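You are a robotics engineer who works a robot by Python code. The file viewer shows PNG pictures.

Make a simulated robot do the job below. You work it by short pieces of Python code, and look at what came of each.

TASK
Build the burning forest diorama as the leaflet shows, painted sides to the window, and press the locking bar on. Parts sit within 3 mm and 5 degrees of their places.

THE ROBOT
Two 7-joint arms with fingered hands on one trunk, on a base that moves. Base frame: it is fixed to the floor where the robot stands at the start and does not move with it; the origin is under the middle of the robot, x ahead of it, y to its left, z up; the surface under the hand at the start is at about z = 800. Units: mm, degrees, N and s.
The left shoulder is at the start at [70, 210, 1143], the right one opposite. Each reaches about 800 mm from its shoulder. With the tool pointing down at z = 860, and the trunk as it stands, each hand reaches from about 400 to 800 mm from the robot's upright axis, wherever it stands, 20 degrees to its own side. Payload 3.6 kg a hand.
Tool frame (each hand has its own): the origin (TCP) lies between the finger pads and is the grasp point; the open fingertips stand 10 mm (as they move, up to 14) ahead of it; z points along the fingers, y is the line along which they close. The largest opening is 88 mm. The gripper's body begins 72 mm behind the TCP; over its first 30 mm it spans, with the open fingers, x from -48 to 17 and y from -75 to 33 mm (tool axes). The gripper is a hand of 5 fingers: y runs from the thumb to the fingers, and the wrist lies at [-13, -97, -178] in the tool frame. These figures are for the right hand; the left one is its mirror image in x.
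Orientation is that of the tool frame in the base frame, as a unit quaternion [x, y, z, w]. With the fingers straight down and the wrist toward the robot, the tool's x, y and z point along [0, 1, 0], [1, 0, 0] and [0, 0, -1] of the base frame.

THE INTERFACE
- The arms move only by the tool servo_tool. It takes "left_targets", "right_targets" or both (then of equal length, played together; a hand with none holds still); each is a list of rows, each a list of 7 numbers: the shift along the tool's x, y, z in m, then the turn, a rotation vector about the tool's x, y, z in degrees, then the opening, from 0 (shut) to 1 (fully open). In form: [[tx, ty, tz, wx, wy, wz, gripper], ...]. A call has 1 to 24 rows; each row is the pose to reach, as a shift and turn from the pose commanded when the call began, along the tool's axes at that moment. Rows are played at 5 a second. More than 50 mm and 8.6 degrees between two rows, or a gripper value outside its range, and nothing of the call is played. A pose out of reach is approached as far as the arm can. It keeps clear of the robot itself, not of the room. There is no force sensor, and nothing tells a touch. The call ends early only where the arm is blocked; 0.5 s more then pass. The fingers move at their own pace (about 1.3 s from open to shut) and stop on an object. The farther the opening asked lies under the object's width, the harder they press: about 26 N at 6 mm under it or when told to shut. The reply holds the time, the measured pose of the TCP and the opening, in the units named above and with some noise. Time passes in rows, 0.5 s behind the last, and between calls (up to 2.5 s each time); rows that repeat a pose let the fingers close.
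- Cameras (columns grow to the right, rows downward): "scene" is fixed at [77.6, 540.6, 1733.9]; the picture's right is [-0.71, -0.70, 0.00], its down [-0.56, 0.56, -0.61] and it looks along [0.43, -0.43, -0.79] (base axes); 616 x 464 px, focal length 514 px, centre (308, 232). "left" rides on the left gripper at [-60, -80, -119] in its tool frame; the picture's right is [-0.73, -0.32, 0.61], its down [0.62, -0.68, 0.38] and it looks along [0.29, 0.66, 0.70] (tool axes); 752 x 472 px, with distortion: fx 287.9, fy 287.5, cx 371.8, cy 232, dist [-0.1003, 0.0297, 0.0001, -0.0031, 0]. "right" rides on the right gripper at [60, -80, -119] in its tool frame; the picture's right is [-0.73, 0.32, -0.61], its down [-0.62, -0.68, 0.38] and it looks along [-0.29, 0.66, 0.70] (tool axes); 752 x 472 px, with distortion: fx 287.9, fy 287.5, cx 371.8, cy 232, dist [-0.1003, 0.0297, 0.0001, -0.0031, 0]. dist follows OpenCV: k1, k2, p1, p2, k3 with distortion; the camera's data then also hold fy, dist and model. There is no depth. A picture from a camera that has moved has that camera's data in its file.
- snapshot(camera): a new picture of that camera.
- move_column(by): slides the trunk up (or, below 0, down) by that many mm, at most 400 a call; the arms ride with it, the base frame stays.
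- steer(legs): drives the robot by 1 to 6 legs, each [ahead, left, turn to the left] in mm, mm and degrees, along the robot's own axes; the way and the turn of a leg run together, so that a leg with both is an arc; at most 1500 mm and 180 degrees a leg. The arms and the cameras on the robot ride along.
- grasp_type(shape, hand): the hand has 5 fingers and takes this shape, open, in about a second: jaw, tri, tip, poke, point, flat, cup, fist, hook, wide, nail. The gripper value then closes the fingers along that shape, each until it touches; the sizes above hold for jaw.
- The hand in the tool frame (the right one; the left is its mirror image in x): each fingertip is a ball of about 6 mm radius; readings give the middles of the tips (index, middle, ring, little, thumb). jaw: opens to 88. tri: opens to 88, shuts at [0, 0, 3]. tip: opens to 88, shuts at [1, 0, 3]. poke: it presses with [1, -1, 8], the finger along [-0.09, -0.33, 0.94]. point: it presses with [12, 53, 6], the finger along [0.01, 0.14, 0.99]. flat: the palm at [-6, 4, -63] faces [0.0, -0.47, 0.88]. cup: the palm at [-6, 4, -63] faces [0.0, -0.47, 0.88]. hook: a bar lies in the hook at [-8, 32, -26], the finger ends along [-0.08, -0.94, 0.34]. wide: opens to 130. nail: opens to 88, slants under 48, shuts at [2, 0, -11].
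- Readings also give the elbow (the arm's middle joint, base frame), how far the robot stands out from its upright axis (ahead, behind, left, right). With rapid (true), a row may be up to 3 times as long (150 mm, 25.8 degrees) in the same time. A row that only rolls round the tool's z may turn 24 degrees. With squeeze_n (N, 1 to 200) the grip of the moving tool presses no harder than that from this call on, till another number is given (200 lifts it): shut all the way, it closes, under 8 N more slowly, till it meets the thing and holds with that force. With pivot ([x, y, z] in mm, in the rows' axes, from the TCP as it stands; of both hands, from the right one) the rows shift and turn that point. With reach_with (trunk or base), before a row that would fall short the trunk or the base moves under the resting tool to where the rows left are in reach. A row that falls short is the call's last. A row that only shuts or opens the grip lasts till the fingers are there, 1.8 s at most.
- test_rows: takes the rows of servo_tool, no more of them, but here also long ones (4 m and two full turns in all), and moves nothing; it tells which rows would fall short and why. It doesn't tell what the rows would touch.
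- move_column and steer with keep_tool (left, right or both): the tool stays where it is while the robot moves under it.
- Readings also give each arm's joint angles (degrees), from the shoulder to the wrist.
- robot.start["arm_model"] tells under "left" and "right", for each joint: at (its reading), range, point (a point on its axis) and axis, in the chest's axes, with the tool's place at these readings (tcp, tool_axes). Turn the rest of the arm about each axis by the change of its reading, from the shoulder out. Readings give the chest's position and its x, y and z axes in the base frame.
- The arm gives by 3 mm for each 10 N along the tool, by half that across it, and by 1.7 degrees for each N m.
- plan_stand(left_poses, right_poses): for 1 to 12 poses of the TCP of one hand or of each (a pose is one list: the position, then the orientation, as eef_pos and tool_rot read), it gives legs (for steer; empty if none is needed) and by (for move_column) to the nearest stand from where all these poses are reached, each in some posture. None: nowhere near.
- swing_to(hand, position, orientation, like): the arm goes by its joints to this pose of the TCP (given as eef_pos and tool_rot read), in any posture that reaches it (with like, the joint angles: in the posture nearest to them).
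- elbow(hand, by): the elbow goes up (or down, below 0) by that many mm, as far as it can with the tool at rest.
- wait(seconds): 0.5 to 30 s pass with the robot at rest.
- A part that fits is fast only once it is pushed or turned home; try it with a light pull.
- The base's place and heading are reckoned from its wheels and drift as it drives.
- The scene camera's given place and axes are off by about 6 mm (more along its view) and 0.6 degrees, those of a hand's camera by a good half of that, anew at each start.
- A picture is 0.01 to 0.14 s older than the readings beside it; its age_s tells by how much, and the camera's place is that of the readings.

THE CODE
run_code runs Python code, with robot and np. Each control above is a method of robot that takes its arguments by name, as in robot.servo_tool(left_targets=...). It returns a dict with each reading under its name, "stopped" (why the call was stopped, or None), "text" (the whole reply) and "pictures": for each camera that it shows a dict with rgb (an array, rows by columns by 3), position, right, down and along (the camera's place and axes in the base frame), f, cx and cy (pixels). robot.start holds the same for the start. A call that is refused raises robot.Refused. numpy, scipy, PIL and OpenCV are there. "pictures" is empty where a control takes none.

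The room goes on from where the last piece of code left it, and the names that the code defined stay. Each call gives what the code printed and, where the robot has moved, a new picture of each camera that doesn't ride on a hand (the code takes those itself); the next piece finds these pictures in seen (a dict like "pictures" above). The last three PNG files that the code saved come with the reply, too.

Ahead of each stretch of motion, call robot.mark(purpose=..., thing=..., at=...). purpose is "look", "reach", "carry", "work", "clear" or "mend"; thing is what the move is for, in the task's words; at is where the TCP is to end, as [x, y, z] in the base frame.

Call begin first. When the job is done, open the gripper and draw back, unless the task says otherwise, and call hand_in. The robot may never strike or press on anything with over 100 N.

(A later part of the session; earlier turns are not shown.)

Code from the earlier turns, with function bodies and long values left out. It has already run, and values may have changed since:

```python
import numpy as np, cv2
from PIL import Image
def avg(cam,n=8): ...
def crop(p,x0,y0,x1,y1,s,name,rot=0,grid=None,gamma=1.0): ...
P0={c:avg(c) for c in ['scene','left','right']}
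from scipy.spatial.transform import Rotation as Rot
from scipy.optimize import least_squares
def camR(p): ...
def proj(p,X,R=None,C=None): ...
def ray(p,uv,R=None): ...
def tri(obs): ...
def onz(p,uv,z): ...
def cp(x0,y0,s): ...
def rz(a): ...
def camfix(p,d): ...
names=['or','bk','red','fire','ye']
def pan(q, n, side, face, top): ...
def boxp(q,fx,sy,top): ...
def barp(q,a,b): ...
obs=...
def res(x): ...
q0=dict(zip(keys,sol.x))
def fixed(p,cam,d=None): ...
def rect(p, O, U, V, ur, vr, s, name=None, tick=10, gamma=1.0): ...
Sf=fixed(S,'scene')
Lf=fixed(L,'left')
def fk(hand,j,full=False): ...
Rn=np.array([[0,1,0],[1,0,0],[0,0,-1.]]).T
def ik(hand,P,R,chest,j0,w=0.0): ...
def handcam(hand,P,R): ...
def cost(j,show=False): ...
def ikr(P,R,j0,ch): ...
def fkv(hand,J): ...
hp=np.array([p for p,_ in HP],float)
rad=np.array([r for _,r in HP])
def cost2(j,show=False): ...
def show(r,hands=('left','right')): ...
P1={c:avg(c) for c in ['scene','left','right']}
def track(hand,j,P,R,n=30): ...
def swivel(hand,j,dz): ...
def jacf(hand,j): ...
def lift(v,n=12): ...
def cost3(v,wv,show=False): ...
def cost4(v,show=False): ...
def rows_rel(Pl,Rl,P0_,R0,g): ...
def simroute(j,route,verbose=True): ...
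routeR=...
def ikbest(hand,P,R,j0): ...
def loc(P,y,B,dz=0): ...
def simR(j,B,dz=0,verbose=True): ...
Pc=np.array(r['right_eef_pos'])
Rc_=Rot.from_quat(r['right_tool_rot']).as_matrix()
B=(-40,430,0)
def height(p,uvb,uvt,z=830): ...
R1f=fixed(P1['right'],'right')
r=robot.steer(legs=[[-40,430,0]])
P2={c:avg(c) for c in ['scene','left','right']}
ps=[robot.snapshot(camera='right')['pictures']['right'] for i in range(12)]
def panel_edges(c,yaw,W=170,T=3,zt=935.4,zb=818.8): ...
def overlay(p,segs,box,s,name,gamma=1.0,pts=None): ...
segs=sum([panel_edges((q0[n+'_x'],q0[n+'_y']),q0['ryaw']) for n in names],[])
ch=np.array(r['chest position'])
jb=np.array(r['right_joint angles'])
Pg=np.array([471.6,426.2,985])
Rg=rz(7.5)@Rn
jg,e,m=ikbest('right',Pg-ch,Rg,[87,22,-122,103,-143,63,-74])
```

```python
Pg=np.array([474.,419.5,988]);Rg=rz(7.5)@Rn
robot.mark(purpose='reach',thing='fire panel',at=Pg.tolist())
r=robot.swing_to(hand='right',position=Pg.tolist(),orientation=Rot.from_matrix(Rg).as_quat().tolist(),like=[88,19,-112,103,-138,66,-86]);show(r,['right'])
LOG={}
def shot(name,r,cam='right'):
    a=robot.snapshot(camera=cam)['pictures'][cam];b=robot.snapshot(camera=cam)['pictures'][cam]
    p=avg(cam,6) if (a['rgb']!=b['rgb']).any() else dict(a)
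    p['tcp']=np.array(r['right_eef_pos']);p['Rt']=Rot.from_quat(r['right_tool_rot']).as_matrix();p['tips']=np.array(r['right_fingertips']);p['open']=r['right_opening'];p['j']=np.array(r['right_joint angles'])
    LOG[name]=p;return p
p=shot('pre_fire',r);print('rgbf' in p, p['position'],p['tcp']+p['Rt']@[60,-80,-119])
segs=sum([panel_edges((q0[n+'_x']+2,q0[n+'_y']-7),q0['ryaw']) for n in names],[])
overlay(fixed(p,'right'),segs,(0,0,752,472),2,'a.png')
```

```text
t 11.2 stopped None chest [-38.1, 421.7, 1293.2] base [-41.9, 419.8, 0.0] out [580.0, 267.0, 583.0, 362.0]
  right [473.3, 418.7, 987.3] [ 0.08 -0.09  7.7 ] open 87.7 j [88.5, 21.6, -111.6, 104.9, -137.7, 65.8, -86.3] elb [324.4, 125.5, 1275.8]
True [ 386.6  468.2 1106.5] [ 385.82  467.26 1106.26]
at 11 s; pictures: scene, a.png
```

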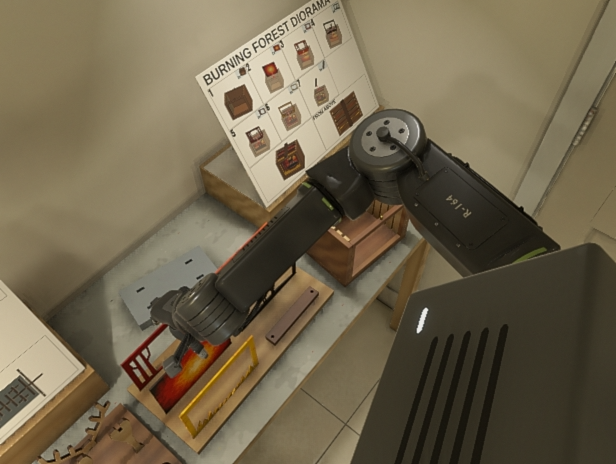

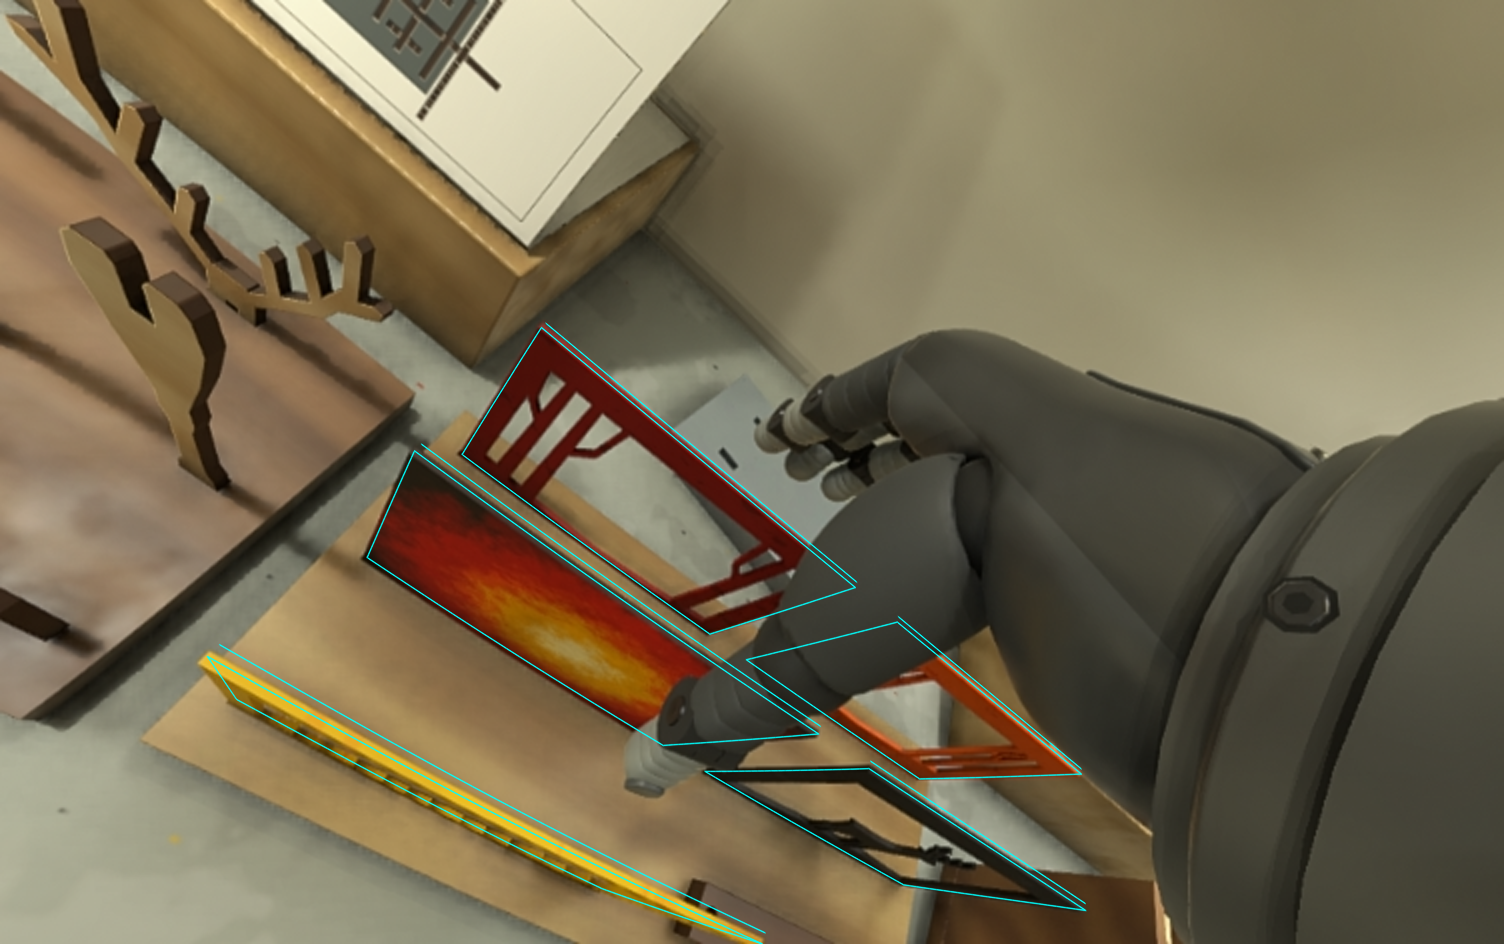

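```python
crop(LOG['pre_fire'],60,150,300,390,6,'a.png',gamma=0.75)
crop(LOG['pre_fire'],330,290,580,472,6,'b.png',gamma=0.75)
crop(P1['right'],60,160,360,440,5,'c.png',gamma=0.8)
```

```text
at 11 s; pictures: a.png, b.png, c.png
```

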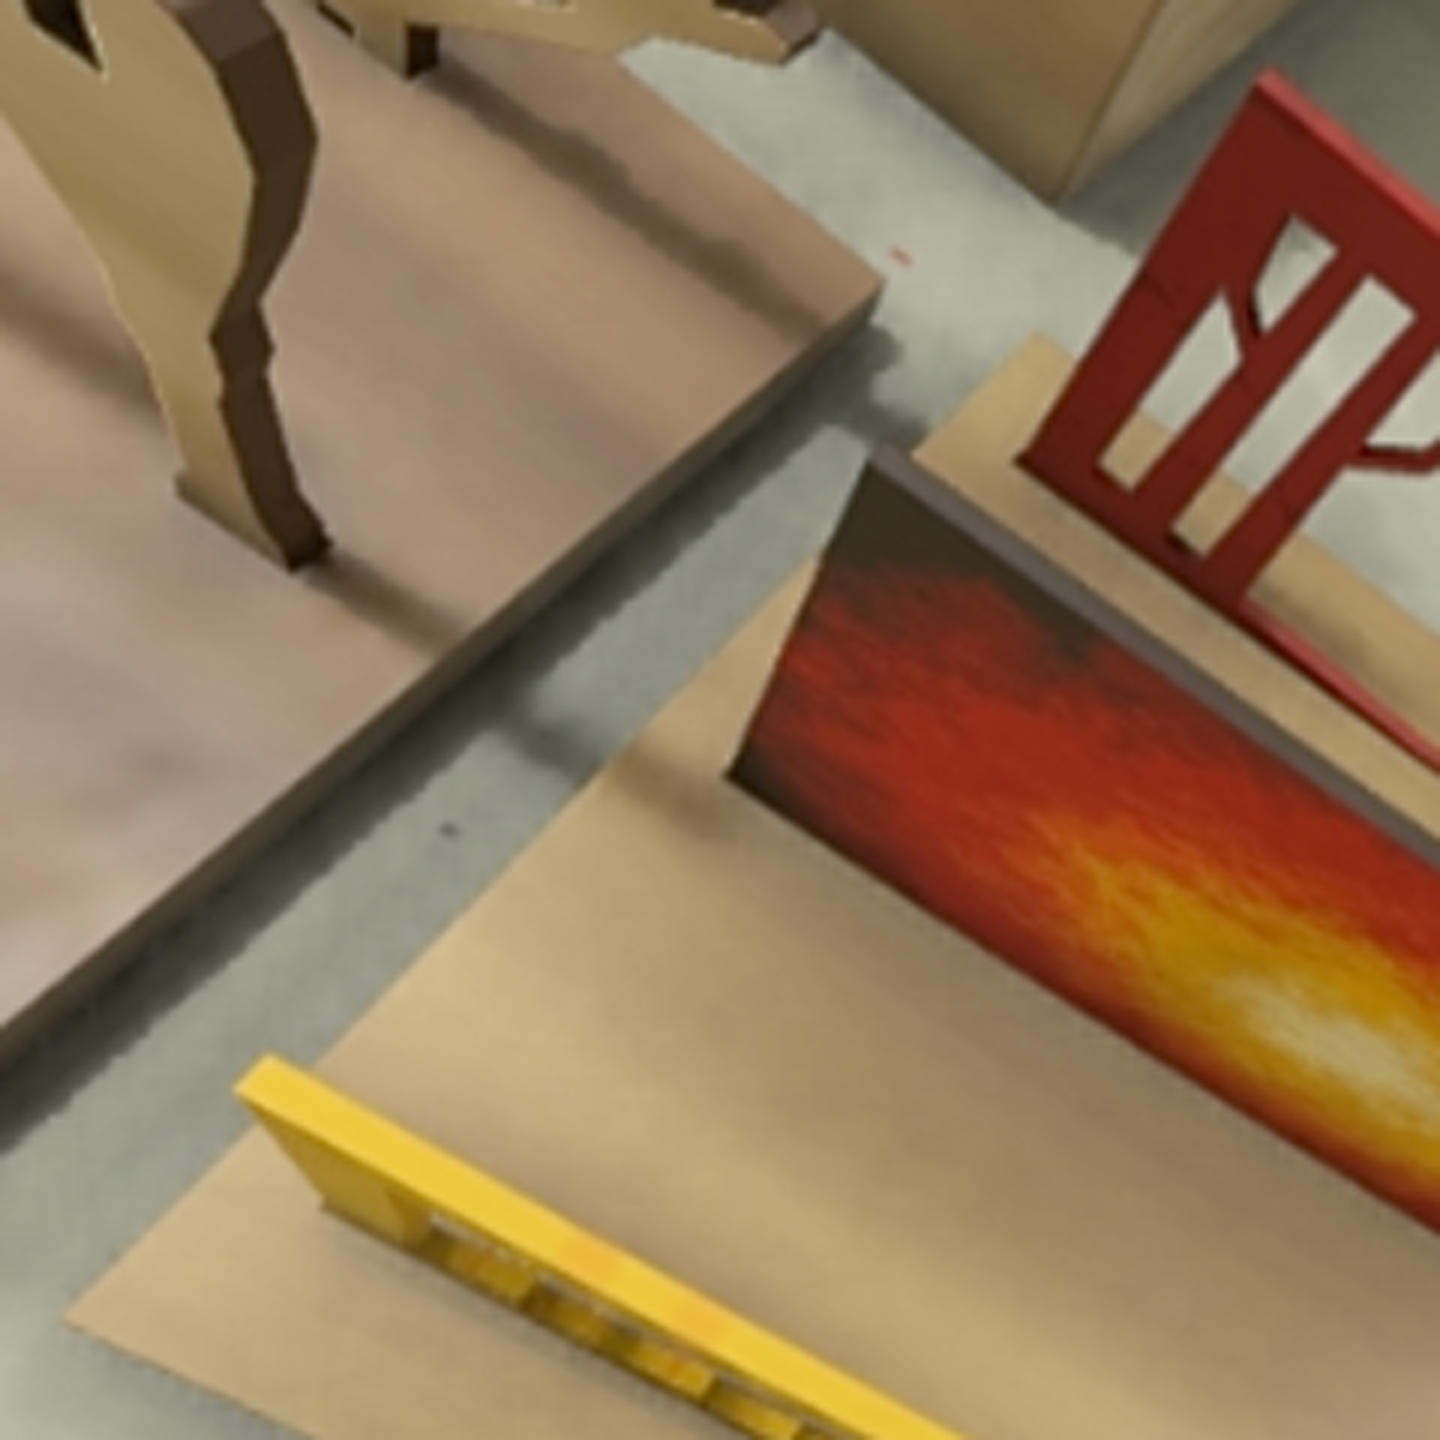

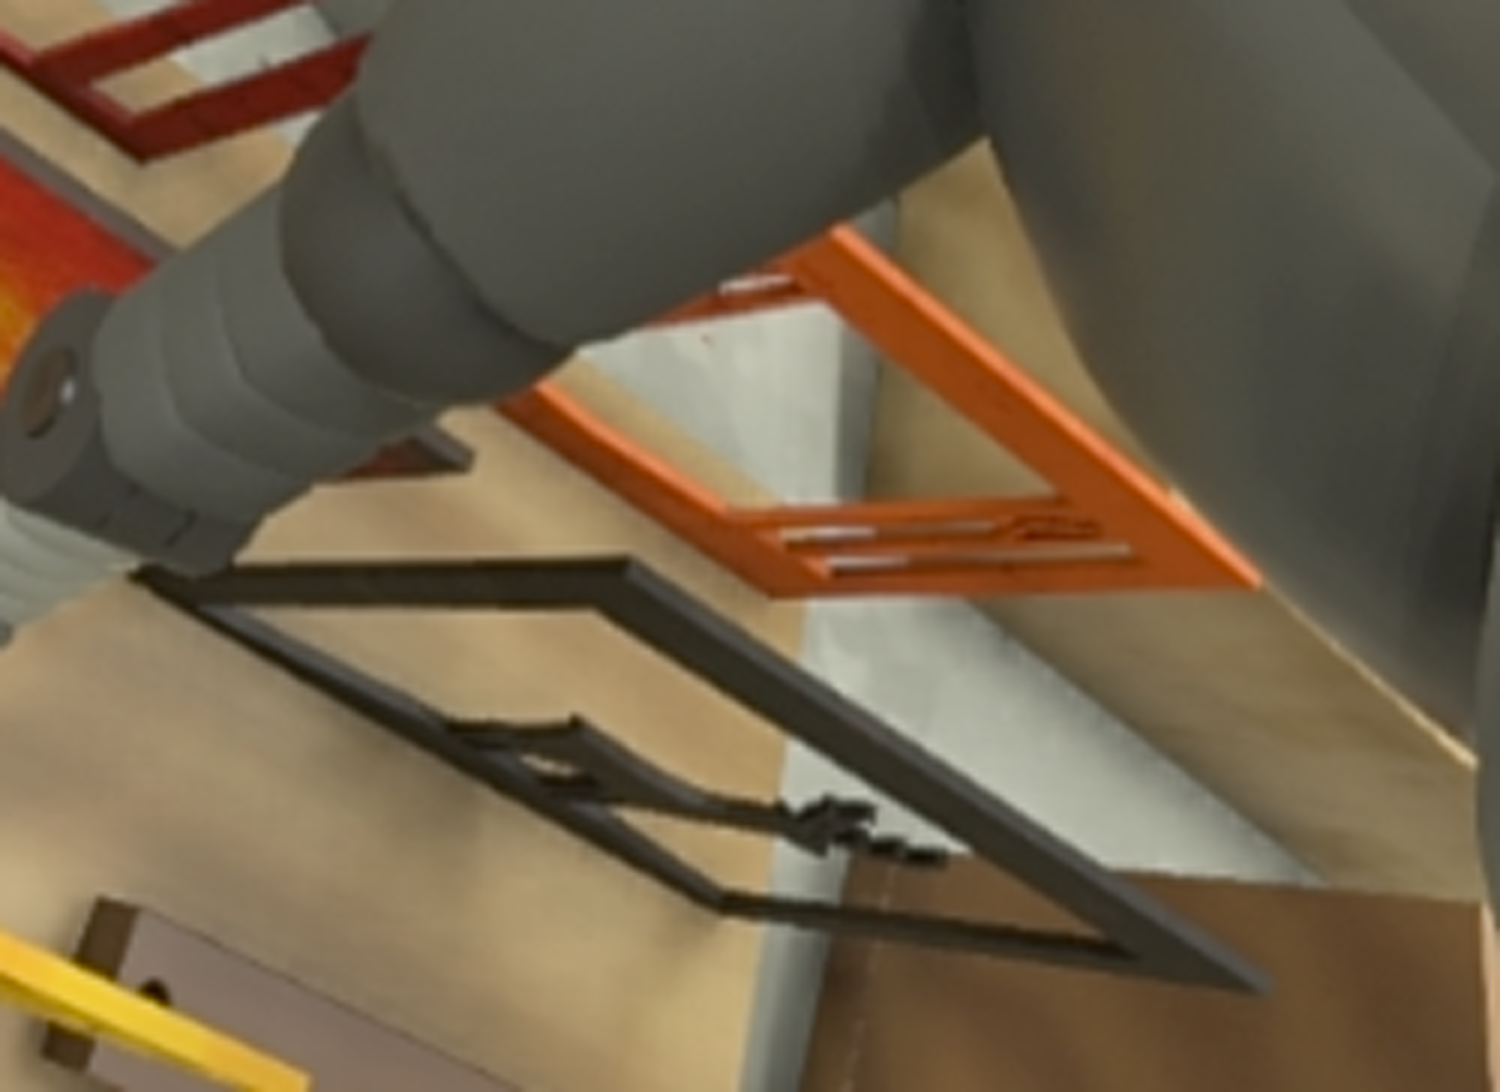

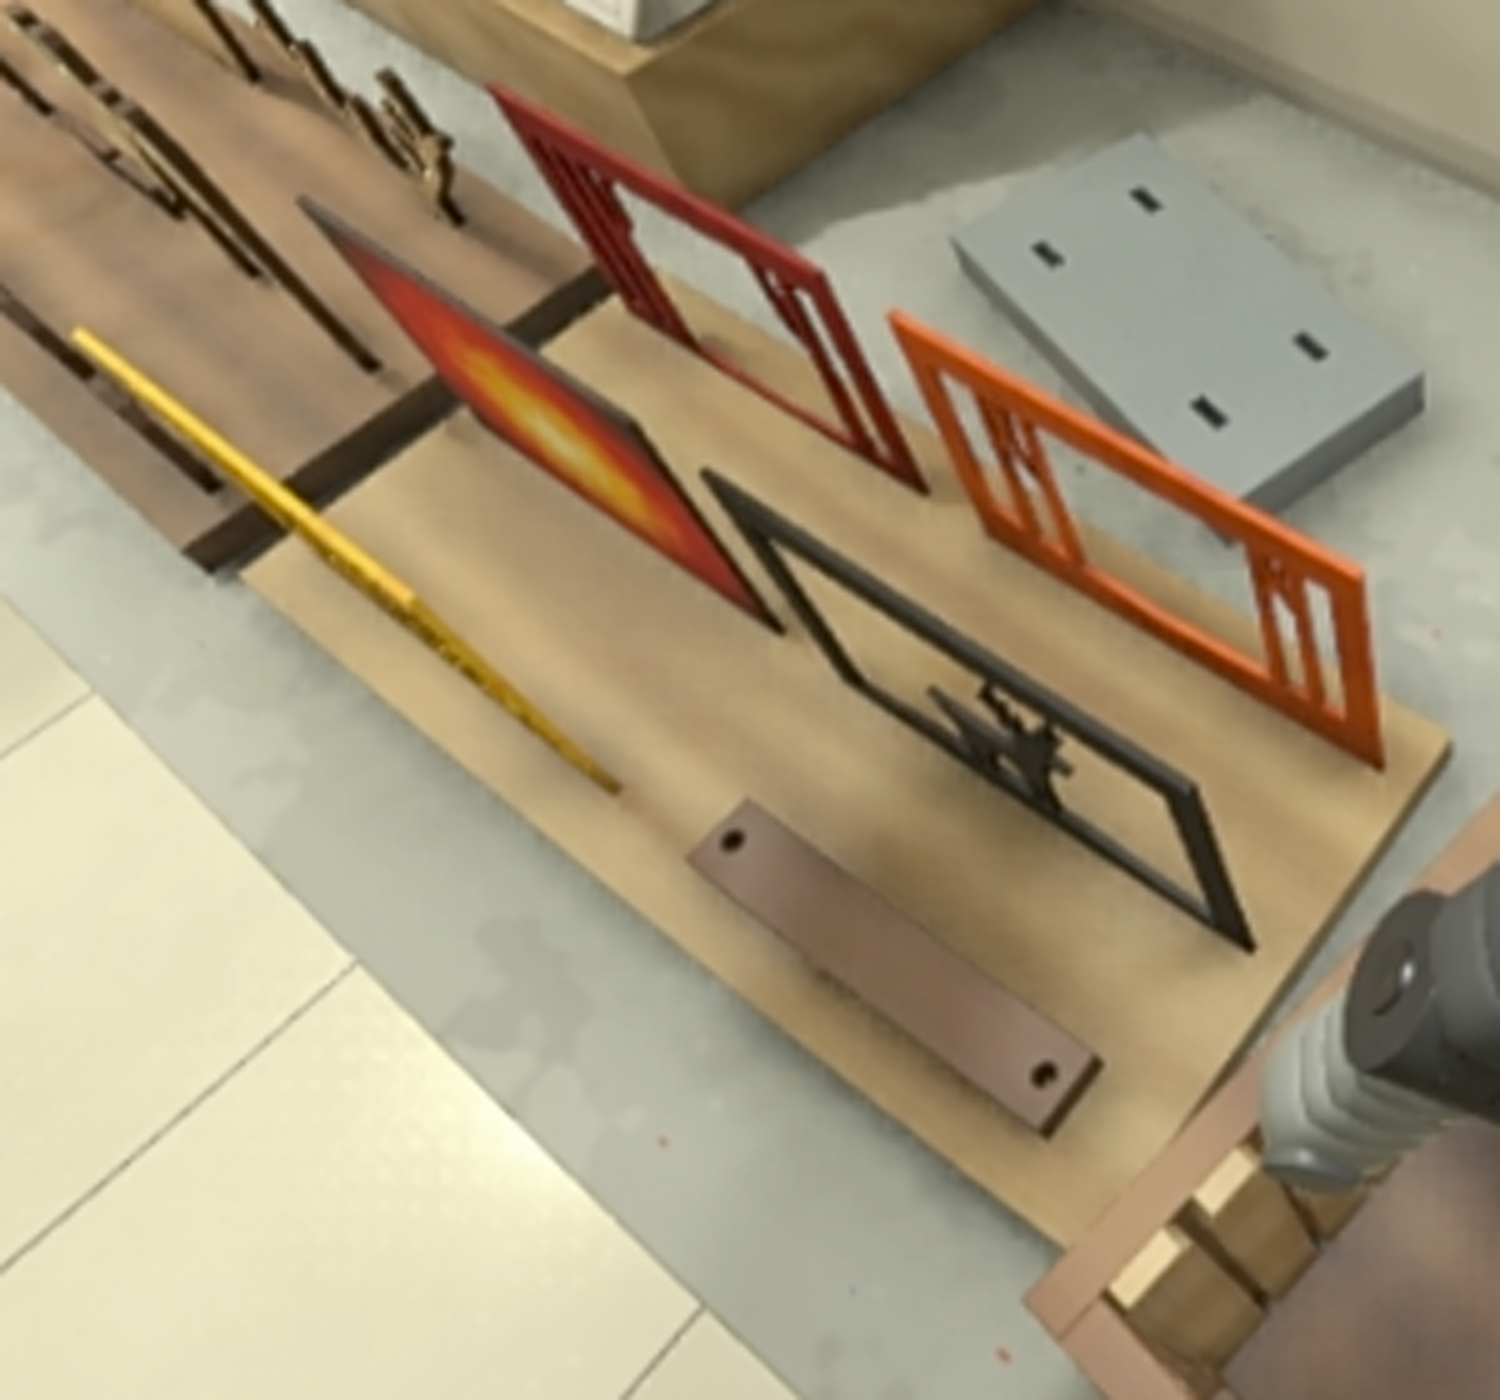

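```python
from scipy.ndimage import map_coordinates, gaussian_filter1d
def polymask(poly2x,dil=3):
    m=np.zeros((472,752),np.uint8);cv2.fillPoly(m,[(np.array(poly2x)/2).astype(np.int32)],1);return cv2.dilate(m,np.ones((2*dil+1,2*dil+1),np.uint8))
OPENR=polymask([(752,440),(790,395),(830,372),(910,335),(960,325),(1090,368),(1250,415),(1310,450),(1400,432),(1504,395),(1504,944),(1175,944),(1150,820),(1090,775),(1020,710),(988,630),(845,698),(745,755),(740,770),(665,797),(620,790),(622,745),(690,675),(775,610),(810,530),(825,498),(785,470)])
OPENL=polymask([(0,410),(200,460),(420,375),(550,332),(690,385),(748,430),(715,485),(680,510),(735,620),(850,700),(885,790),(850,805),(700,725),(535,640),(480,760),(388,830),(360,944),(0,944)])
class Cub:
    def __init__(s,c,R,h): s.c=np.array(c,float);s.R=R;s.h=np.array(h,float)
    def pt(s,a): return s.c+s.R@(np.array(a)*s.h)
    def hit(s,C,X,eps=0.15):
        o=(C-s.c)@s.R;d=(X-C)@s.R;d=np.where(abs(d)<1e-9,1e-9,d);h=s.h-eps
        t1=(-h-o)/d;t2=(h-o)/d;tn=np.minimum(t1,t2).max(1);tf=np.maximum(t1,t2).min(1)
        return (tn<tf)&(tn<1-1e-4)&(tf>0)
def panel_cub(q,n):
    R=rz(q['ryaw'])@Rot.from_euler('y',q.get(n+'_lean',0),degrees=True).as_matrix();H=q['Zt']-q['Zr']
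    return Cub(np.array([q[n+'_x'],q[n+'_y'],q['Zr']])+R@[0,0,H/2],R,[q['T']/2,q['W']/2,H/2])
def panel_segs(c,bottom=True):
    o=[(c.pt([a,1,1]),c.pt([a,-1,1])) for a in (-1,1)]+[(c.pt([a,b,1]),c.pt([a,b,-1])) for a in (-1,1) for b in (-1,1)]
    o+=[(c.pt([-1,b,1]),c.pt([1,b,1])) for b in (-1,1)]
    if bottom: o+=[(c.pt([a,1,-1]),c.pt([a,-1,-1])) for a in (-1,1)]
    return o
def box_model(q):
    R=rz(q['byaw'])@Rot.from_euler('xy',[q.get('brx',0),q.get('bry',0)],degrees=True).as_matrix();O=np.array([q['bx'],q['by'],q['bZ']]);f=lambda x,y,z=0:O+R@np.array([x,y,z])
    D,W,wi,di,H=q['bD']/2,q['bW']/2,q['wi'],q['di'],q['bH'];ri=q['ri'];zr=q['zrib']
    sg=[(f(D,W),f(D,-W)),(f(-D,W),f(-D,-W)),(f(D,W),f(-D,W)),(f(D,-W),f(-D,-W)),(f(di,ri),f(di,-ri)),(f(-di,ri),f(-di,-ri))]
    sg+=[(f(a*D,b*W),f(a*D,b*W,-H+12)) for a in (-1,1) for b in (-1,1)]
    cubs=[Cub(f(0,b*(W+wi)/2,-H/2),R,[D,(W-wi)/2,H/2]) for b in (-1,1)]+[Cub(f(a*(D+di)/2,0,-H/2),R,[(D-di)/2,wi,H/2]) for a in (-1,1)]
    pt,m=q['pitch'],q['mouth']/2
    for k in range(6):
        x0=(k-3)*pt+m if k>0 else -q['rend'];x1=(k-2)*pt-m if k<5 else q['rend']
        for b in (-1,1):
            sg+=[(f(x0,b*wi,zr),f(x1,b*wi,zr)),(f(x0,b*ri,zr),f(x1,b*ri,zr))]
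            if k>0: sg.append((f(x0,b*wi,zr),f(x0,b*ri,zr)))
            if k<5: sg.append((f(x1,b*wi,zr),f(x1,b*ri,zr)))
    return sg,cubs,f
def bar_cub(q): return Cub([q['barx'],q['bary'],q['barZ']-q['barT']/2],rz(q['baryaw']),[q['barW']/2,q['barL']/2,q['barT']/2])
def top_segs(c): return [(c.pt([a,1,1]),c.pt([a,-1,1])) for a in (-1,1)]+[(c.pt([1,b,1]),c.pt([-1,b,1])) for b in (-1,1)]
def world(q,present):
    sg,cubs,_=box_model(q)
    for n in present:
        c=bar_cub(q) if n=='bar' else panel_cub(q,n);cubs.append(c);sg+=top_segs(c) if n=='bar' else panel_segs(c,False)
    return np.array(sg),cubs
def measure(p,segs,cubs,mask=None,w=2.5,step=2.0,thr=6,end=1.8,mind=0):
    img=p.get('rgbf',p['rgb'].astype(float));out=[];C=p['position'];Rc=camR(p);Hh,Ww=img.shape[:2]
    off=np.arange(-w-1.5,w+1.501,0.25)
    for i,(A,B_) in enumerate(segs):
        if min((A-C)@Rc[:,2],(B_-C)@Rc[:,2])<10: continue
        L_=np.linalg.norm(np.diff(proj(p,[A,B_]),axis=0))
        if L_<2*end+0.3 or L_>3000: continue
        t=np.linspace(end/L_,1-end/L_,max(2,int((L_-2*end)/step)+1));X=A+t[:,None]*(B_-A)
        D=(X-C)@Rc;uv=proj(p,X);ok=(np.hypot(D[:,0],D[:,1])<1.85*D[:,2])&(uv[:,0]>5)&(uv[:,0]<Ww-6)&(uv[:,1]>5)&(uv[:,1]<Hh-6)
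        for c in cubs: ok&=~c.hit(C,X)
        if mask is not None: ok&=mask[uv[:,1].round().clip(0,Hh-1).astype(int),uv[:,0].round().clip(0,Ww-1).astype(int)]==0
        if not ok.any(): continue
        t,X,uv=t[ok],X[ok],uv[ok];d=proj(p,X+(B_-A)*1e-3)-uv;d/=np.linalg.norm(d,axis=1)[:,None];n=np.c_[-d[:,1],d[:,0]]
        prof=0
        for a in (-0.6,0,0.6):
            S_=uv[:,None]+off[None,:,None]*n[:,None]+a*d[:,None]
            prof=prof+np.stack([map_coordinates(img[...,k],[S_[...,1],S_[...,0]],order=1) for k in range(3)],-1)/3
        g=np.linalg.norm(gaussian_filter1d(prof,2.0,axis=1,order=1,mode='nearest'),axis=2)*4
        for k in range(len(t)):
            gk=g[k];pk=np.where((gk[1:-1]>gk[:-2])&(gk[1:-1]>=gk[2:]))[0]+1;pk=pk[(abs(off[pk])<=w)&(gk[pk]>thr)&(gk[pk]>0.3*gk.max())]
            if len(pk)==0: continue
            m=pk[np.argmin(abs(off[pk]))];o=off[m]+0.25*0.5*(gk[m-1]-gk[m+1])/(gk[m-1]-2*gk[m]+gk[m+1])
            out.append([i,t[k],*(uv[k]+o*n[k]),*n[k],gk[m]])
    return np.array(out).reshape(-1,7)
def eres(p,segs,M):
    i=M[:,0].astype(int);X=segs[i,0]+M[:,1:2]*(segs[i,1]-segs[i,0]);return ((proj(p,X)-M[:,2:4])*M[:,4:6]).sum(1)
ALL=names+['bar']
VIEWS={'S0':(P0['scene'],'S',0,None,ALL),'L0':(P0['left'],'L',0,OPENL,ALL),'R0':(P0['right'],'R',0,OPENR,ALL),'R1':(P1['right'],'R',0,OPENR,ALL),'R2':(P2['right'],'R',1,OPENR,ALL),'R3':(LOG['pre_fire'],'R',1,OPENR,ALL)}
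ms=np.zeros((464,616),np.uint8);cv2.fillPoly(ms,[np.array([(145,300),(180,268),(245,265),(282,272),(282,292),(258,300),(258,330),(290,464),(212,464),(190,350),(165,325)])],1);VIEWS['S0']=(P0['scene'],'S',0,ms,ALL)
def viewcam(q,name):
    p,c,ep,_,_=VIEWS[name];R=camR(p);C=p['position'].copy()
    if c!='S':
        R=Rot.from_rotvec([q.get(f'{name}_{i}',0) for i in (3,4,5)],degrees=True).as_matrix()@R;C=C+[q.get(f'{name}_{i}',0) for i in (0,1,2)]
    d=np.array([q[f'{c}{i}'] for i in range(6)]);C=C+R@d[:3];R=R@Rot.from_rotvec(d[3:],degrees=True).as_matrix()
    if ep==0: Rd=rz(q['dth']);c0=np.array([470,250,0]);C=Rd@(C-c0)+c0+[q['dx'],q['dy'],0];R=Rd@R
    p=dict(p);p['right'],p['down'],p['along']=R.T;p['position']=C;return p
q=dict(q0);q.update(dx=1.5,dy=-6.,dth=0.,wi=85.4,di=57.,bH=143.,ri=79.4,zrib=0.,pitch=19.,mouth=7.4,rend=55.5,T=3.,barT=8.)
for k in ['bx','barx']+[n+'_x' for n in names]: q[k]+=1.5
for k in ['by','bary']+[n+'_y' for n in names]: q[k]-=6
for n in names: q[n+'_lean']=0.
PRI={'dx':(0,5),'dy':(0,10),'dth':(0,1),'zrib':(0,1.0),'T':(3,.3)}
for c,(a,b) in {'S':(5,.45),'L':(2.5,.25),'R':(2.5,.25)}.items():
    for i in range(6): PRI[f'{c}{i}']=(0,a if i<3 else b)
for n in names: PRI[n+'_lean']=(0,0.5)
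def addview(name):
    for i in range(6): q[f'{name}_{i}']=0.;PRI[f'{name}_{i}']=(0,0.4 if i<3 else 0.1)
for v in VIEWS:
    if v!='S0': addview(v)
# clicked corners to start from
Fa=cp(60,150,6);Fb=cp(330,290,6);Qc=cp(60,160,5)
def pc(n,a): return lambda q:panel_cub(q,n).pt(a)
def bc(a,b): return lambda q:barp(q,a*q['barW']/2,b*q['barL']/2)
CL=[({'S':'S0','L':'L0','R':'R0'}[c],uv,f) for c,uv,f in obs]
CL+=[('R3',Fa(866,461),pc('fire',[-1,1,1])),('R3',Fa(725,775),pc('fire',[-1,1,-1])),('R3',Fa(1254,80),pc('red',[-1,1,1])),('R3',Fa(1015,461),pc('red',[-1,1,-1])),('R3',Fa(232,1090),pc('ye',[-1,1,1])),('R3',Fa(269,1053),pc('ye',[1,1,1])),('R3',Fa(320,1210),pc('ye',[-1,1,-1])),
('R3',Fb(470,470),pc('fire',[-1,-1,1])),('R3',Fb(142,163),pc('red',[-1,-1,-1])),('R3',Fb(1260,588),pc('or',[-1,-1,1])),('R3',Fb(771,598),pc('or',[-1,-1,-1])),('R3',Fb(1268,995),pc('bk',[-1,-1,1])),('R3',Fb(721,912),pc('bk',[-1,-1,-1])),('R3',Fb(630,555),pc('bk',[1,1,1])),('R3',Fb(138,908),bc(1,1)),
('R1',Qc(888,316),pc('or',[-1,1,1])),('R1',Qc(1358,582),pc('or',[-1,-1,1])),('R1',Qc(1381,772),pc('or',[-1,-1,-1])),('R1',Qc(1187,793),pc('bk',[-1,-1,1])),('R1',Qc(1251,953),pc('bk',[-1,-1,-1])),('R1',Qc(700,473),pc('bk',[-1,1,1])),('R1',Qc(489,90),pc('red',[-1,1,1])),('R1',Qc(926,496),pc('red',[-1,-1,-1])),('R1',Qc(297,202),pc('fire',[-1,1,1])),('R1',Qc(782,636),pc('fire',[-1,-1,-1])),('R1',Qc(72,335),pc('ye',[-1,1,1])),('R1',Qc(408,605),pc('ye',[-1,-1,1])),
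('R1',Qc(732,840),lambda q:barp(q,0,q['holeD']/2)),('R1',Qc(1044,1075),lambda q:barp(q,0,-q['holeD']/2)),('R1',Qc(686,857),bc(-1,1)),('R1',Qc(747,797),bc(1,1)),('R1',Qc(1023,1300),lambda q:boxp(q,-1,1,1))]
G=cp(280,290,4)
CL+=[('R2',G(820,636),pc('fire',[-1,-1,1])),('R2',G(683,652),pc('fire',[-1,-1,-1])),('R2',G(891,367),pc('red',[-1,-1,1])),('R2',G(753,446),pc('red',[-1,-1,-1])),('R2',G(832,489),pc('or',[-1,1,-1])),('R2',G(52,514),pc('ye',[-1,1,1]))]
def bundle(q,free,useedges,w=2.0,sig=1.2,clsig=0.7):
    M={}
    for v in useedges:
        sg,cb=world(q,VIEWS[v][4]);M[v]=measure(viewcam(q,v),sg,cb,VIEWS[v][3],w=w)
    def f(x):
        qq=dict(q);qq.update(zip(free,x));cs={v:viewcam(qq,v) for v in VIEWS};r=[(proj(cs[v],fn(qq))[0]-uv)/clsig for v,uv,fn in CL];cache={}
        for v in useedges:
            key=tuple(VIEWS[v][4])
            if key not in cache: cache[key]=world(qq,key)[0]
            e=eres(cs[v],cache[key],M[v]);e=np.sign(e)*0.3*np.sqrt(np.log1p((e/0.3)**2));r.append(e/sig*(1 if VIEWS[v][1]=='R' else 0.5))
        r.append([(qq[k]-m)/s for k,(m,s) in PRI.items() if k in free]);r.append([(qq[k]-q[k])/20 for k in free])
        return np.concatenate(r)
    s=least_squares(f,[q[k] for k in free],max_nfev=12,x_scale='jac');q=dict(q);q.update(zip(free,s.x))
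    return q,dict(zip(free,np.sqrt(np.diag(np.linalg.inv(s.jac.T@s.jac))))),M
free=[k for k in q if k not in('barT','bH')]
q,sd,_=bundle(q,free,[])
for w in (2.0,1.2): q,sd,M=bundle(q,free,list(VIEWS),w=w)
print(' | '.join(f'{k} {q[k]:.2f}+-{sd[k]:.2f}' for k in free))
for v in M: e=eres(viewcam(q,v),world(q,VIEWS[v][4])[0],M[v]);print(v,len(e),np.median(abs(e)).round(2))
overlay(viewcam(q,'R3'),[],(80,140,580,472),3,'a.png',pts=M['R3'][:,2:4])
overlay(viewcam(q,'R0'),world(q,ALL)[0],(0,200,400,472),4,'b.png',pts=M['R0'][:,2:4])
```

```text
W 169.62+-0.59 | T 2.98+-0.04 | Zt 934.76+-1.21 | Zr 817.92+-1.53 | bx 478.96+-2.11 | by -15.32+-1.50 | byaw -2.15+-0.17 | bW 191.15+-0.70 | bD 133.86+-0.52 | bZ 944.78+-1.23 | Z0 802.43+-1.94 | or_x 564.96+-1.81 | or_y 228.89+-1.13 | bk_x 497.51+-1.78 | bk_y 220.06+-1.07 | red_x 539.08+-1.67 | red_y 426.89+-1.06 | fire_x 471.63+-1.63 | fire_y 417.99+-0.99 | ye_x 403.90+-1.62 | ye_y 409.27+-0.95 | ryaw 7.47+-0.15 | barx 438.04+-1.78 | bary 212.49+-1.06 | baryaw 7.52+-0.19 | barL 139.51+-0.60 | barW 23.77+-0.27 | barZ 832.23+-1.48 | holeD 123.90+-0.86 | S0 4.01+-3.12 | S1 -0.43+-3.07 | S2 2.75+-3.13 | S3 -0.56+-0.17 | S4 -0.18+-0.17 | S5 0.25+-0.14 | L0 -2.41+-1.58 | L1 -0.28+-1.63 | L2 0.46+-1.20 | L3 -0.04+-0.14 | L4 0.27+-0.13 | L5 -0.05+-0.13 | R0 -1.04+-0.99 | R1 2.19+-1.54 | R2 1.70+-0.91 | R3 -0.33+-0.09 | R4 -0.02+-0.09 | R5 0.16+-0.11 | dx 0.27+-1.10 | dy -7.20+-1.48 | dth 0.15+-0.11 | wi 85.40+-0.33 | di 57.22+-0.23 | ri 79.96+-0.31 | zrib 0.01+-0.45 | pitch 18.98+-0.11 | mouth 7.73+-0.22 | rend 55.39+-20.00 | or_lean -0.07+-0.12 | bk_lean -0.09+-0.08 | red_lean -0.09+-0.16 | fire_lean -0.06+-0.14 | ye_lean 0.06+-0.10 | L0_0 0.03+-0.40 | L0_1 0.04+-0.40 | L0_2 0.03+-0.40 | L0_3 -0.03+-0.09 | L0_4 0.03+-0.09 | L0_5 -0.01+-0.09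 | R0_0 0.13+-0.35 | R0_1 0.09+-0.37 | R0_2 0.25+-0.33 | R0_3 0.06+-0.08 | R0_4 -0.08+-0.08 | R0_5 0.01+-0.08 | R1_0 -0.15+-0.35 | R1_1 -0.12+-0.37 | R1_2 -0.23+-0.35 | R1_3 0.02+-0.07 | R1_4 0.04+-0.07 | R1_5 0.00+-0.07 | R2_0 -0.42+-0.35 | R2_1 0.05+-0.37 | R2_2 0.05+-0.36 | R2_3 -0.01+-0.08 | R2_4 0.11+-0.08 | R2_5 0.03+-0.08 | R3_0 0.41+-0.35 | R3_1 -0.04+-0.37 | R3_2 -0.09+-0.35 | R3_3 -0.10+-0.07 | R3_4 -0.04+-0.07 | R3_5 -0.01+-0.08
S0 632 0.2
L0 1158 0.21
R0 1203 0.09
R1 1054 0.13
R2 438 0.07
R3 1125 0.06
at 11 s; pictures: a.png, b.png
```

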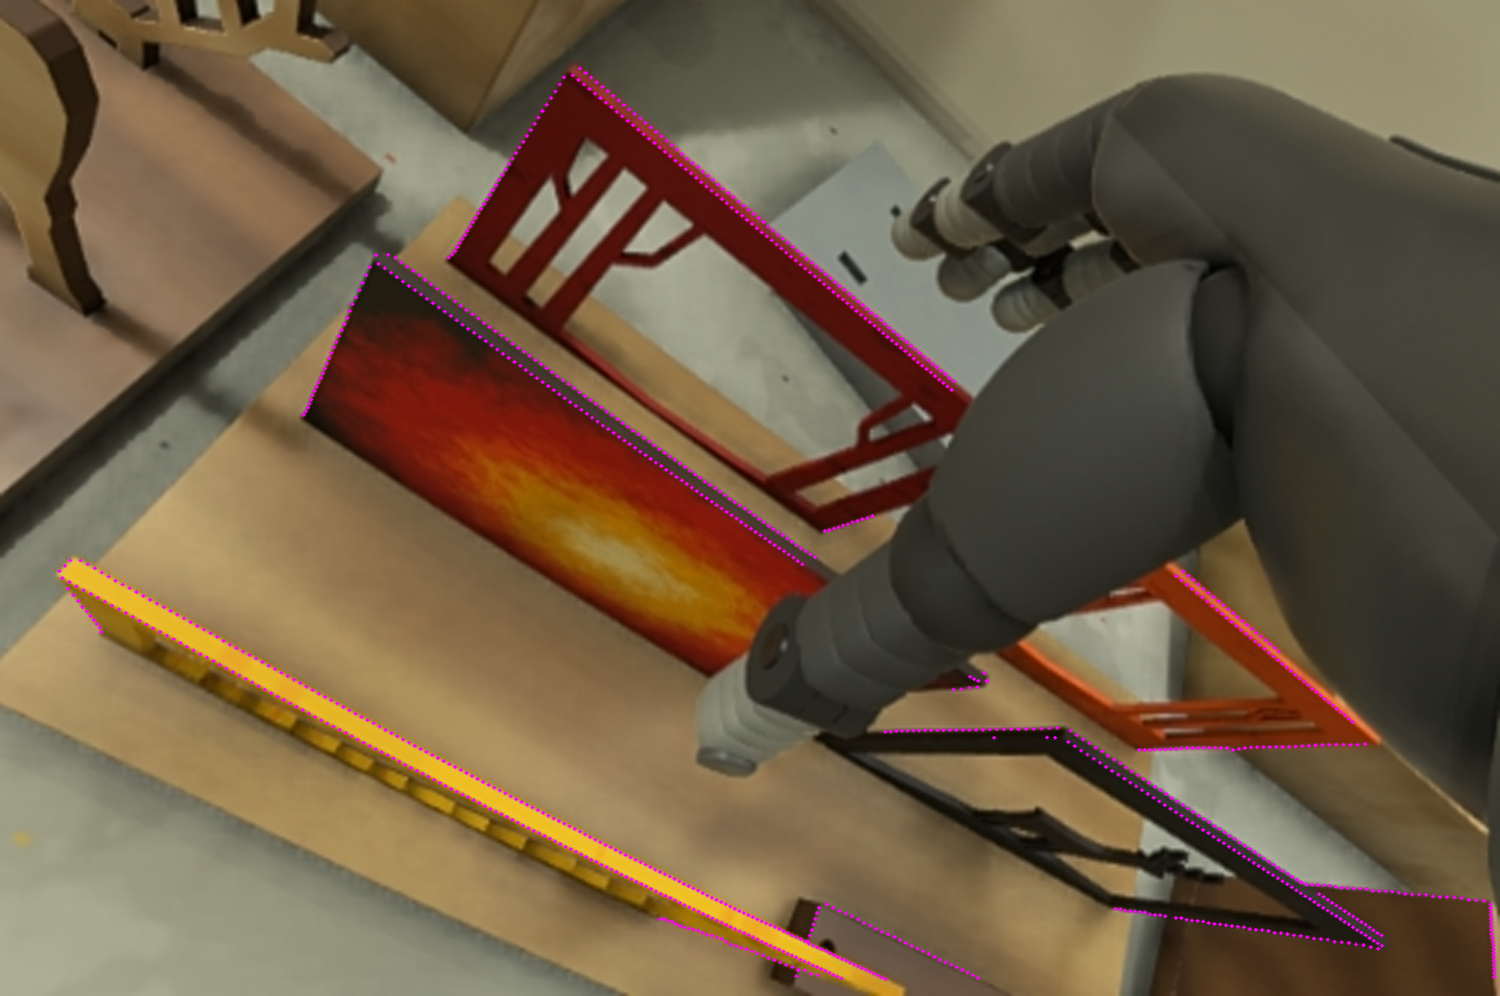

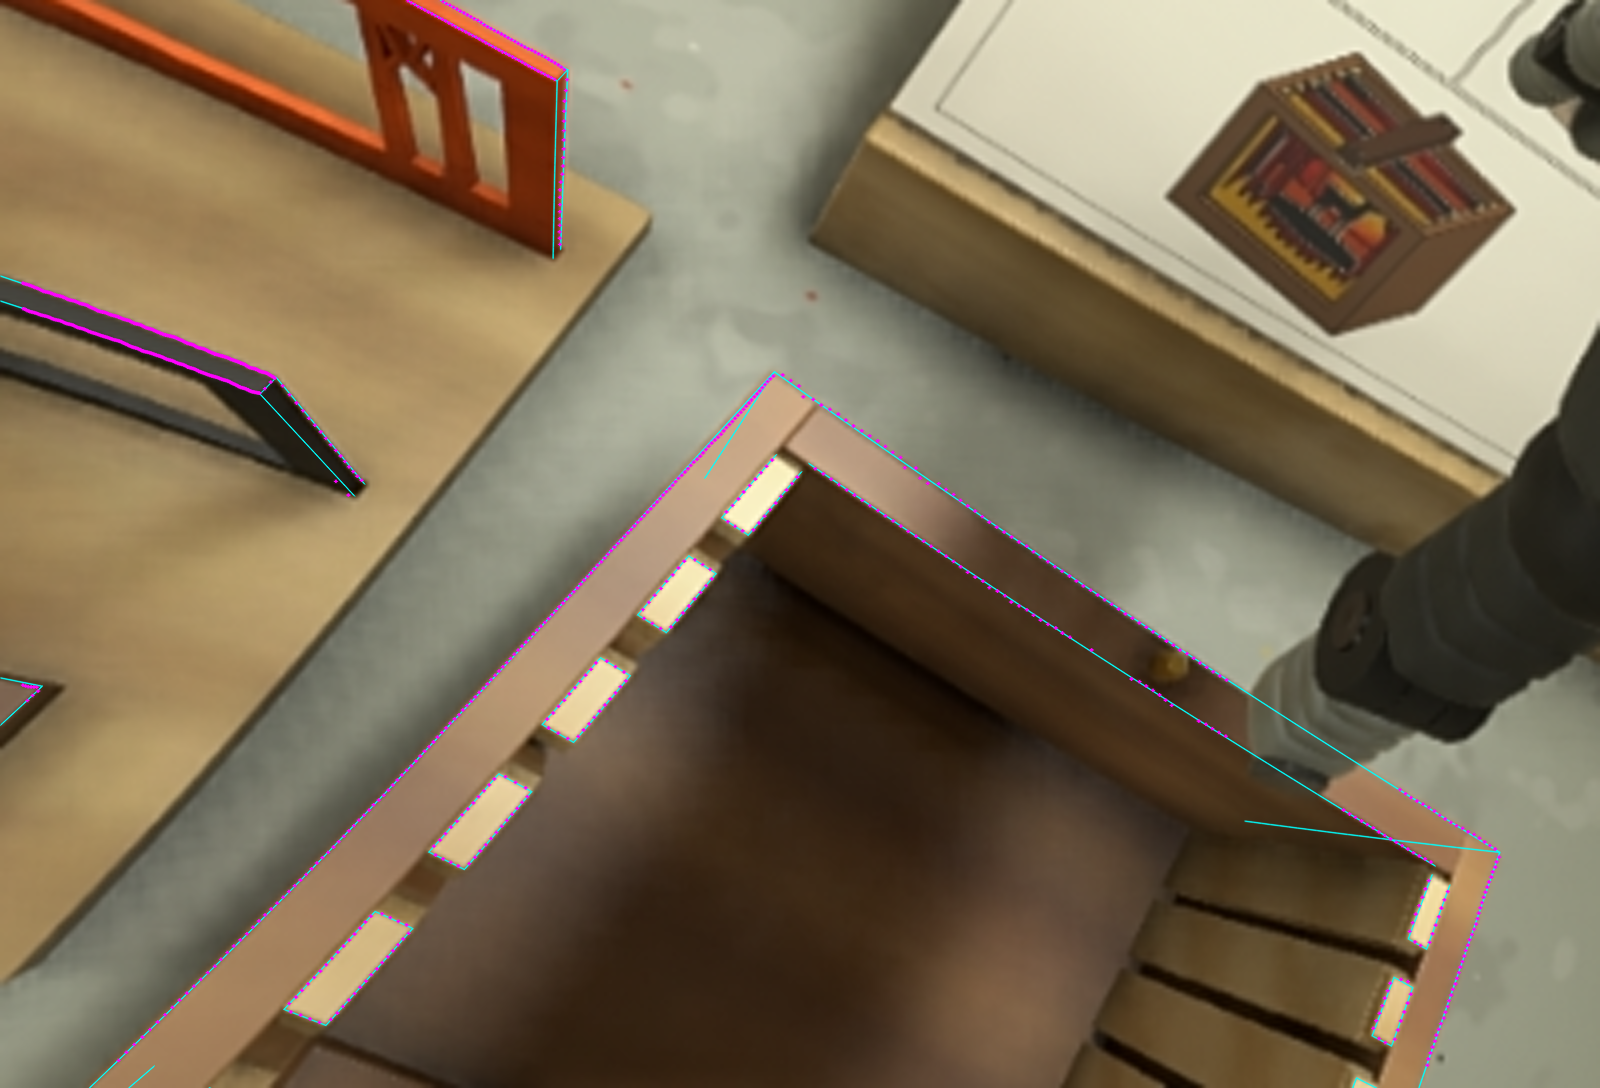

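```python
def toolcam(q):
    # right camera in the tool frame, with the fitted mount
    p=LOG['pre_fire'];Rt=p['Rt'];R=RC0.copy();C=CC0.copy();d=np.array([q[f'R{i}'] for i in range(6)])
    C=C+R@d[:3];R=R@Rot.from_rotvec(d[3:],degrees=True).as_matrix();o={k:p[k] for k in('f','fy','cx','cy','dist')};o['right'],o['down'],o['along']=R.T;o['position']=C;return o
rs=[(P0['right'],robot.start['right_eef_pos'],robot.start['right_tool_rot']),(LOG['pre_fire'],r['right_eef_pos'],r['right_tool_rot'])]
for p_,P_,Q_ in rs:
    Rt=Rot.from_quat(Q_).as_matrix();print(Rt.T@(p_['position']-P_),np.round((Rt.T@camR(p_)).T,4).tolist())
RC0=Rot.from_matrix(np.stack([Rot.from_quat(Q_).as_matrix().T@camR(p_) for p_,P_,Q_ in rs])).mean().as_matrix();CC0=np.array([60,-80,-119.])
tips=np.array([[4.7,49.3,2.4],[-8.8,49.6,2.7],[-22.9,50,0.1],[-0.0,-50.2,0.9]]);print(r['right_fingertips'])
tc=toolcam(q);tc['rgb']=LOG['pre_fire']['rgb']
def ball(c,tc,rad_=6):
    v=c-tc['position'];v/=np.linalg.norm(v);a=np.cross(v,[1,0,0]);a/=np.linalg.norm(a);b=np.cross(v,a);th=np.linspace(0,2*np.pi,17)
    X=c+rad_*(np.cos(th)[:,None]*a+np.sin(th)[:,None]*b);return list(zip(X[:-1],X[1:]))
sg=sum([ball(c,tc) for c in tips],[])
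a=overlay(tc,sg,(365,180,455,260),9,None,gamma=0.7);b=overlay(tc,sg,(295,335,375,415),9,None,gamma=0.7);Image.fromarray(np.hstack([a,b])).save('a.png')
```

```text
[  60.23  -80.87 -118.57] [[-0.7261, 0.3203, -0.6084], [-0.6222, -0.6826, 0.3832], [-0.2926, 0.6568, 0.695]]
[  60.83  -79.1  -119.24] [[-0.7272, 0.3228, -0.6058], [-0.6228, -0.6813, 0.3845], [-0.2886, 0.6569, 0.6965]]
[[4.9, 49.4, 2.7], [-8.2, 49.6, 2.4], [-23.0, 50.0, 0.5], [-35.6, 47.8, -17.2], [-0.1, -49.7, 1.4]]
at 11 s; pictures: a.png
```

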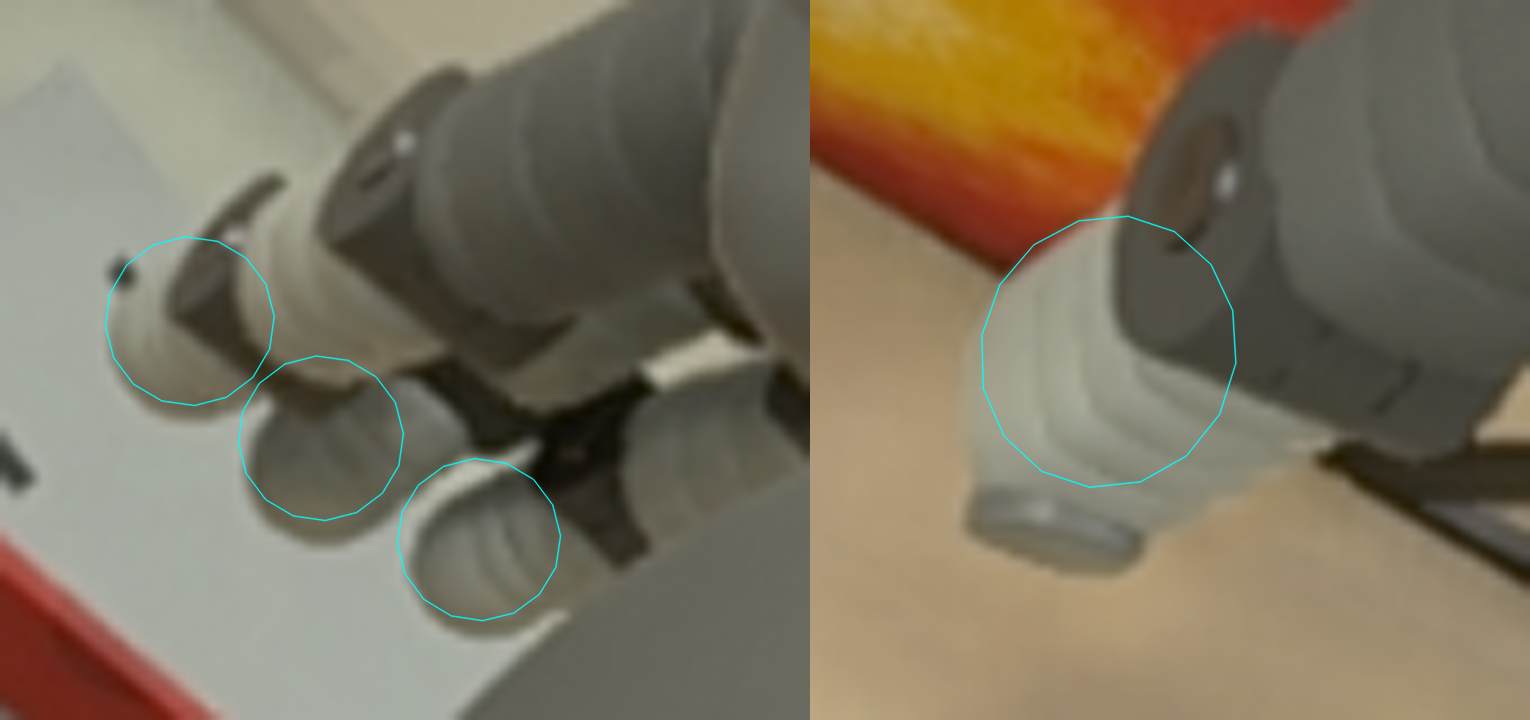

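```python
Ft=cp(365,180,9);TIPUV=np.array([Ft(190,337),Ft(325,462),Ft(488,553)])
def bundle(q,free,useedges,w=2.0,sig=1.2,clsig=0.7,extra=None):
    M={}
    for v in useedges:
        sg,cb=world(q,VIEWS[v][4]);M[v]=measure(viewcam(q,v),sg,cb,VIEWS[v][3],w=w)
    def f(x):
        qq=dict(q);qq.update(zip(free,x));cs={v:viewcam(qq,v) for v in VIEWS};r=[(proj(cs[v],fn(qq))[0]-uv)/clsig for v,uv,fn in CL];cache={}
        r.append(((proj(toolcam(qq),tips[:3])-TIPUV)/1.0).ravel())
        for v in useedges:
            key=tuple(VIEWS[v][4])
            if key not in cache: cache[key]=world(qq,key)[0]
            e=eres(cs[v],cache[key],M[v]);e=np.sign(e)*0.3*np.sqrt(np.log1p((e/0.3)**2));r.append(e/sig*(1 if VIEWS[v][1]=='R' else 0.5))
        if extra: r.append(extra(qq))
        r.append([(qq[k]-m)/s for k,(m,s) in PRI.items() if k in free]);r.append([(qq[k]-q[k])/20 for k in free])
        return np.concatenate(r)
    s=least_squares(f,[q[k] for k in free],max_nfev=12,x_scale='jac');q=dict(q);q.update(zip(free,s.x))
    return q,dict(zip(free,np.sqrt(np.diag(np.linalg.inv(s.jac.T@s.jac))))),M
def merge(p):
    # mean of the camera's given pose and the one that follows from the TCP reading
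    p=dict(p);R=Rot.from_matrix(np.stack([camR(p),p['Rt']@RC0])).mean().as_matrix();p['position']=(p['position']+p['tcp']+p['Rt']@CC0)/2;p['right'],p['down'],p['along']=R.T
    p['Rm']=R@RC0.T;p['Pm']=p['position']-p['Rm']@CC0;return p
VIEWS['R3']=(merge(LOG['pre_fire']),)+VIEWS['R3'][1:]
PRI['W']=(170,0.3)
q,sd,M=bundle(q,free,list(VIEWS),w=1.2)
print(' | '.join(f'{k} {q[k]:.2f}+-{sd[k]:.2f}' for k in free if not k[2:3]=='_' or k[0] not in 'RL'))
print(merge(LOG['pre_fire'])['Pm'])
```

```text
W 169.97+-0.26 | T 2.99+-0.04 | Zt 934.65+-0.77 | Zr 817.59+-0.95 | bx 479.64+-1.38 | by -15.71+-0.89 | byaw -2.14+-0.16 | bW 191.54+-0.49 | bD 134.27+-0.37 | bZ 944.68+-0.81 | Z0 802.00+-1.46 | or_x 565.75+-0.96 | or_y 229.01+-0.70 | bk_x 498.17+-0.95 | bk_y 220.15+-0.66 | red_x 539.76+-0.84 | red_y 427.40+-0.57 | fire_x 472.18+-0.82 | fire_y 418.46+-0.54 | ye_x 404.34+-0.80 | ye_y 409.70+-0.56 | ryaw 7.48+-0.14 | barx 438.58+-0.97 | bary 212.55+-0.66 | baryaw 7.53+-0.19 | barL 139.76+-0.44 | barW 23.81+-0.26 | barZ 831.95+-0.93 | holeD 124.13+-0.78 | S0 3.48+-3.05 | S1 -0.28+-2.97 | S2 0.79+-1.83 | S3 -0.56+-0.16 | S4 -0.22+-0.16 | S5 0.23+-0.14 | L0 -3.58+-0.98 | L1 0.10+-1.02 | L2 0.68+-1.13 | L3 -0.06+-0.14 | L4 0.25+-0.13 | L5 -0.06+-0.13 | R0 -1.17+-0.44 | R1 1.01+-0.45 | R2 1.74+-0.82 | R3 -0.32+-0.08 | R4 -0.05+-0.09 | R5 0.14+-0.10 | dx 0.30+-1.04 | dy -8.22+-0.92 | dth 0.14+-0.11 | wi 85.57+-0.24 | di 57.37+-0.17 | ri 80.13+-0.23 | zrib 0.06+-0.44 | pitch 19.02+-0.10 | mouth 7.76+-0.24 | rend 55.39+-20.00 | or_lean -0.06+-0.12 | bk_lean -0.09+-0.08 | red_lean -0.07+-0.16 | fire_lean -0.05+-0.14 | ye_lean 0.05+-0.10
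[473.68 419.32 987.35]
at 11 s; pictures: none, as the robot has not moved
```

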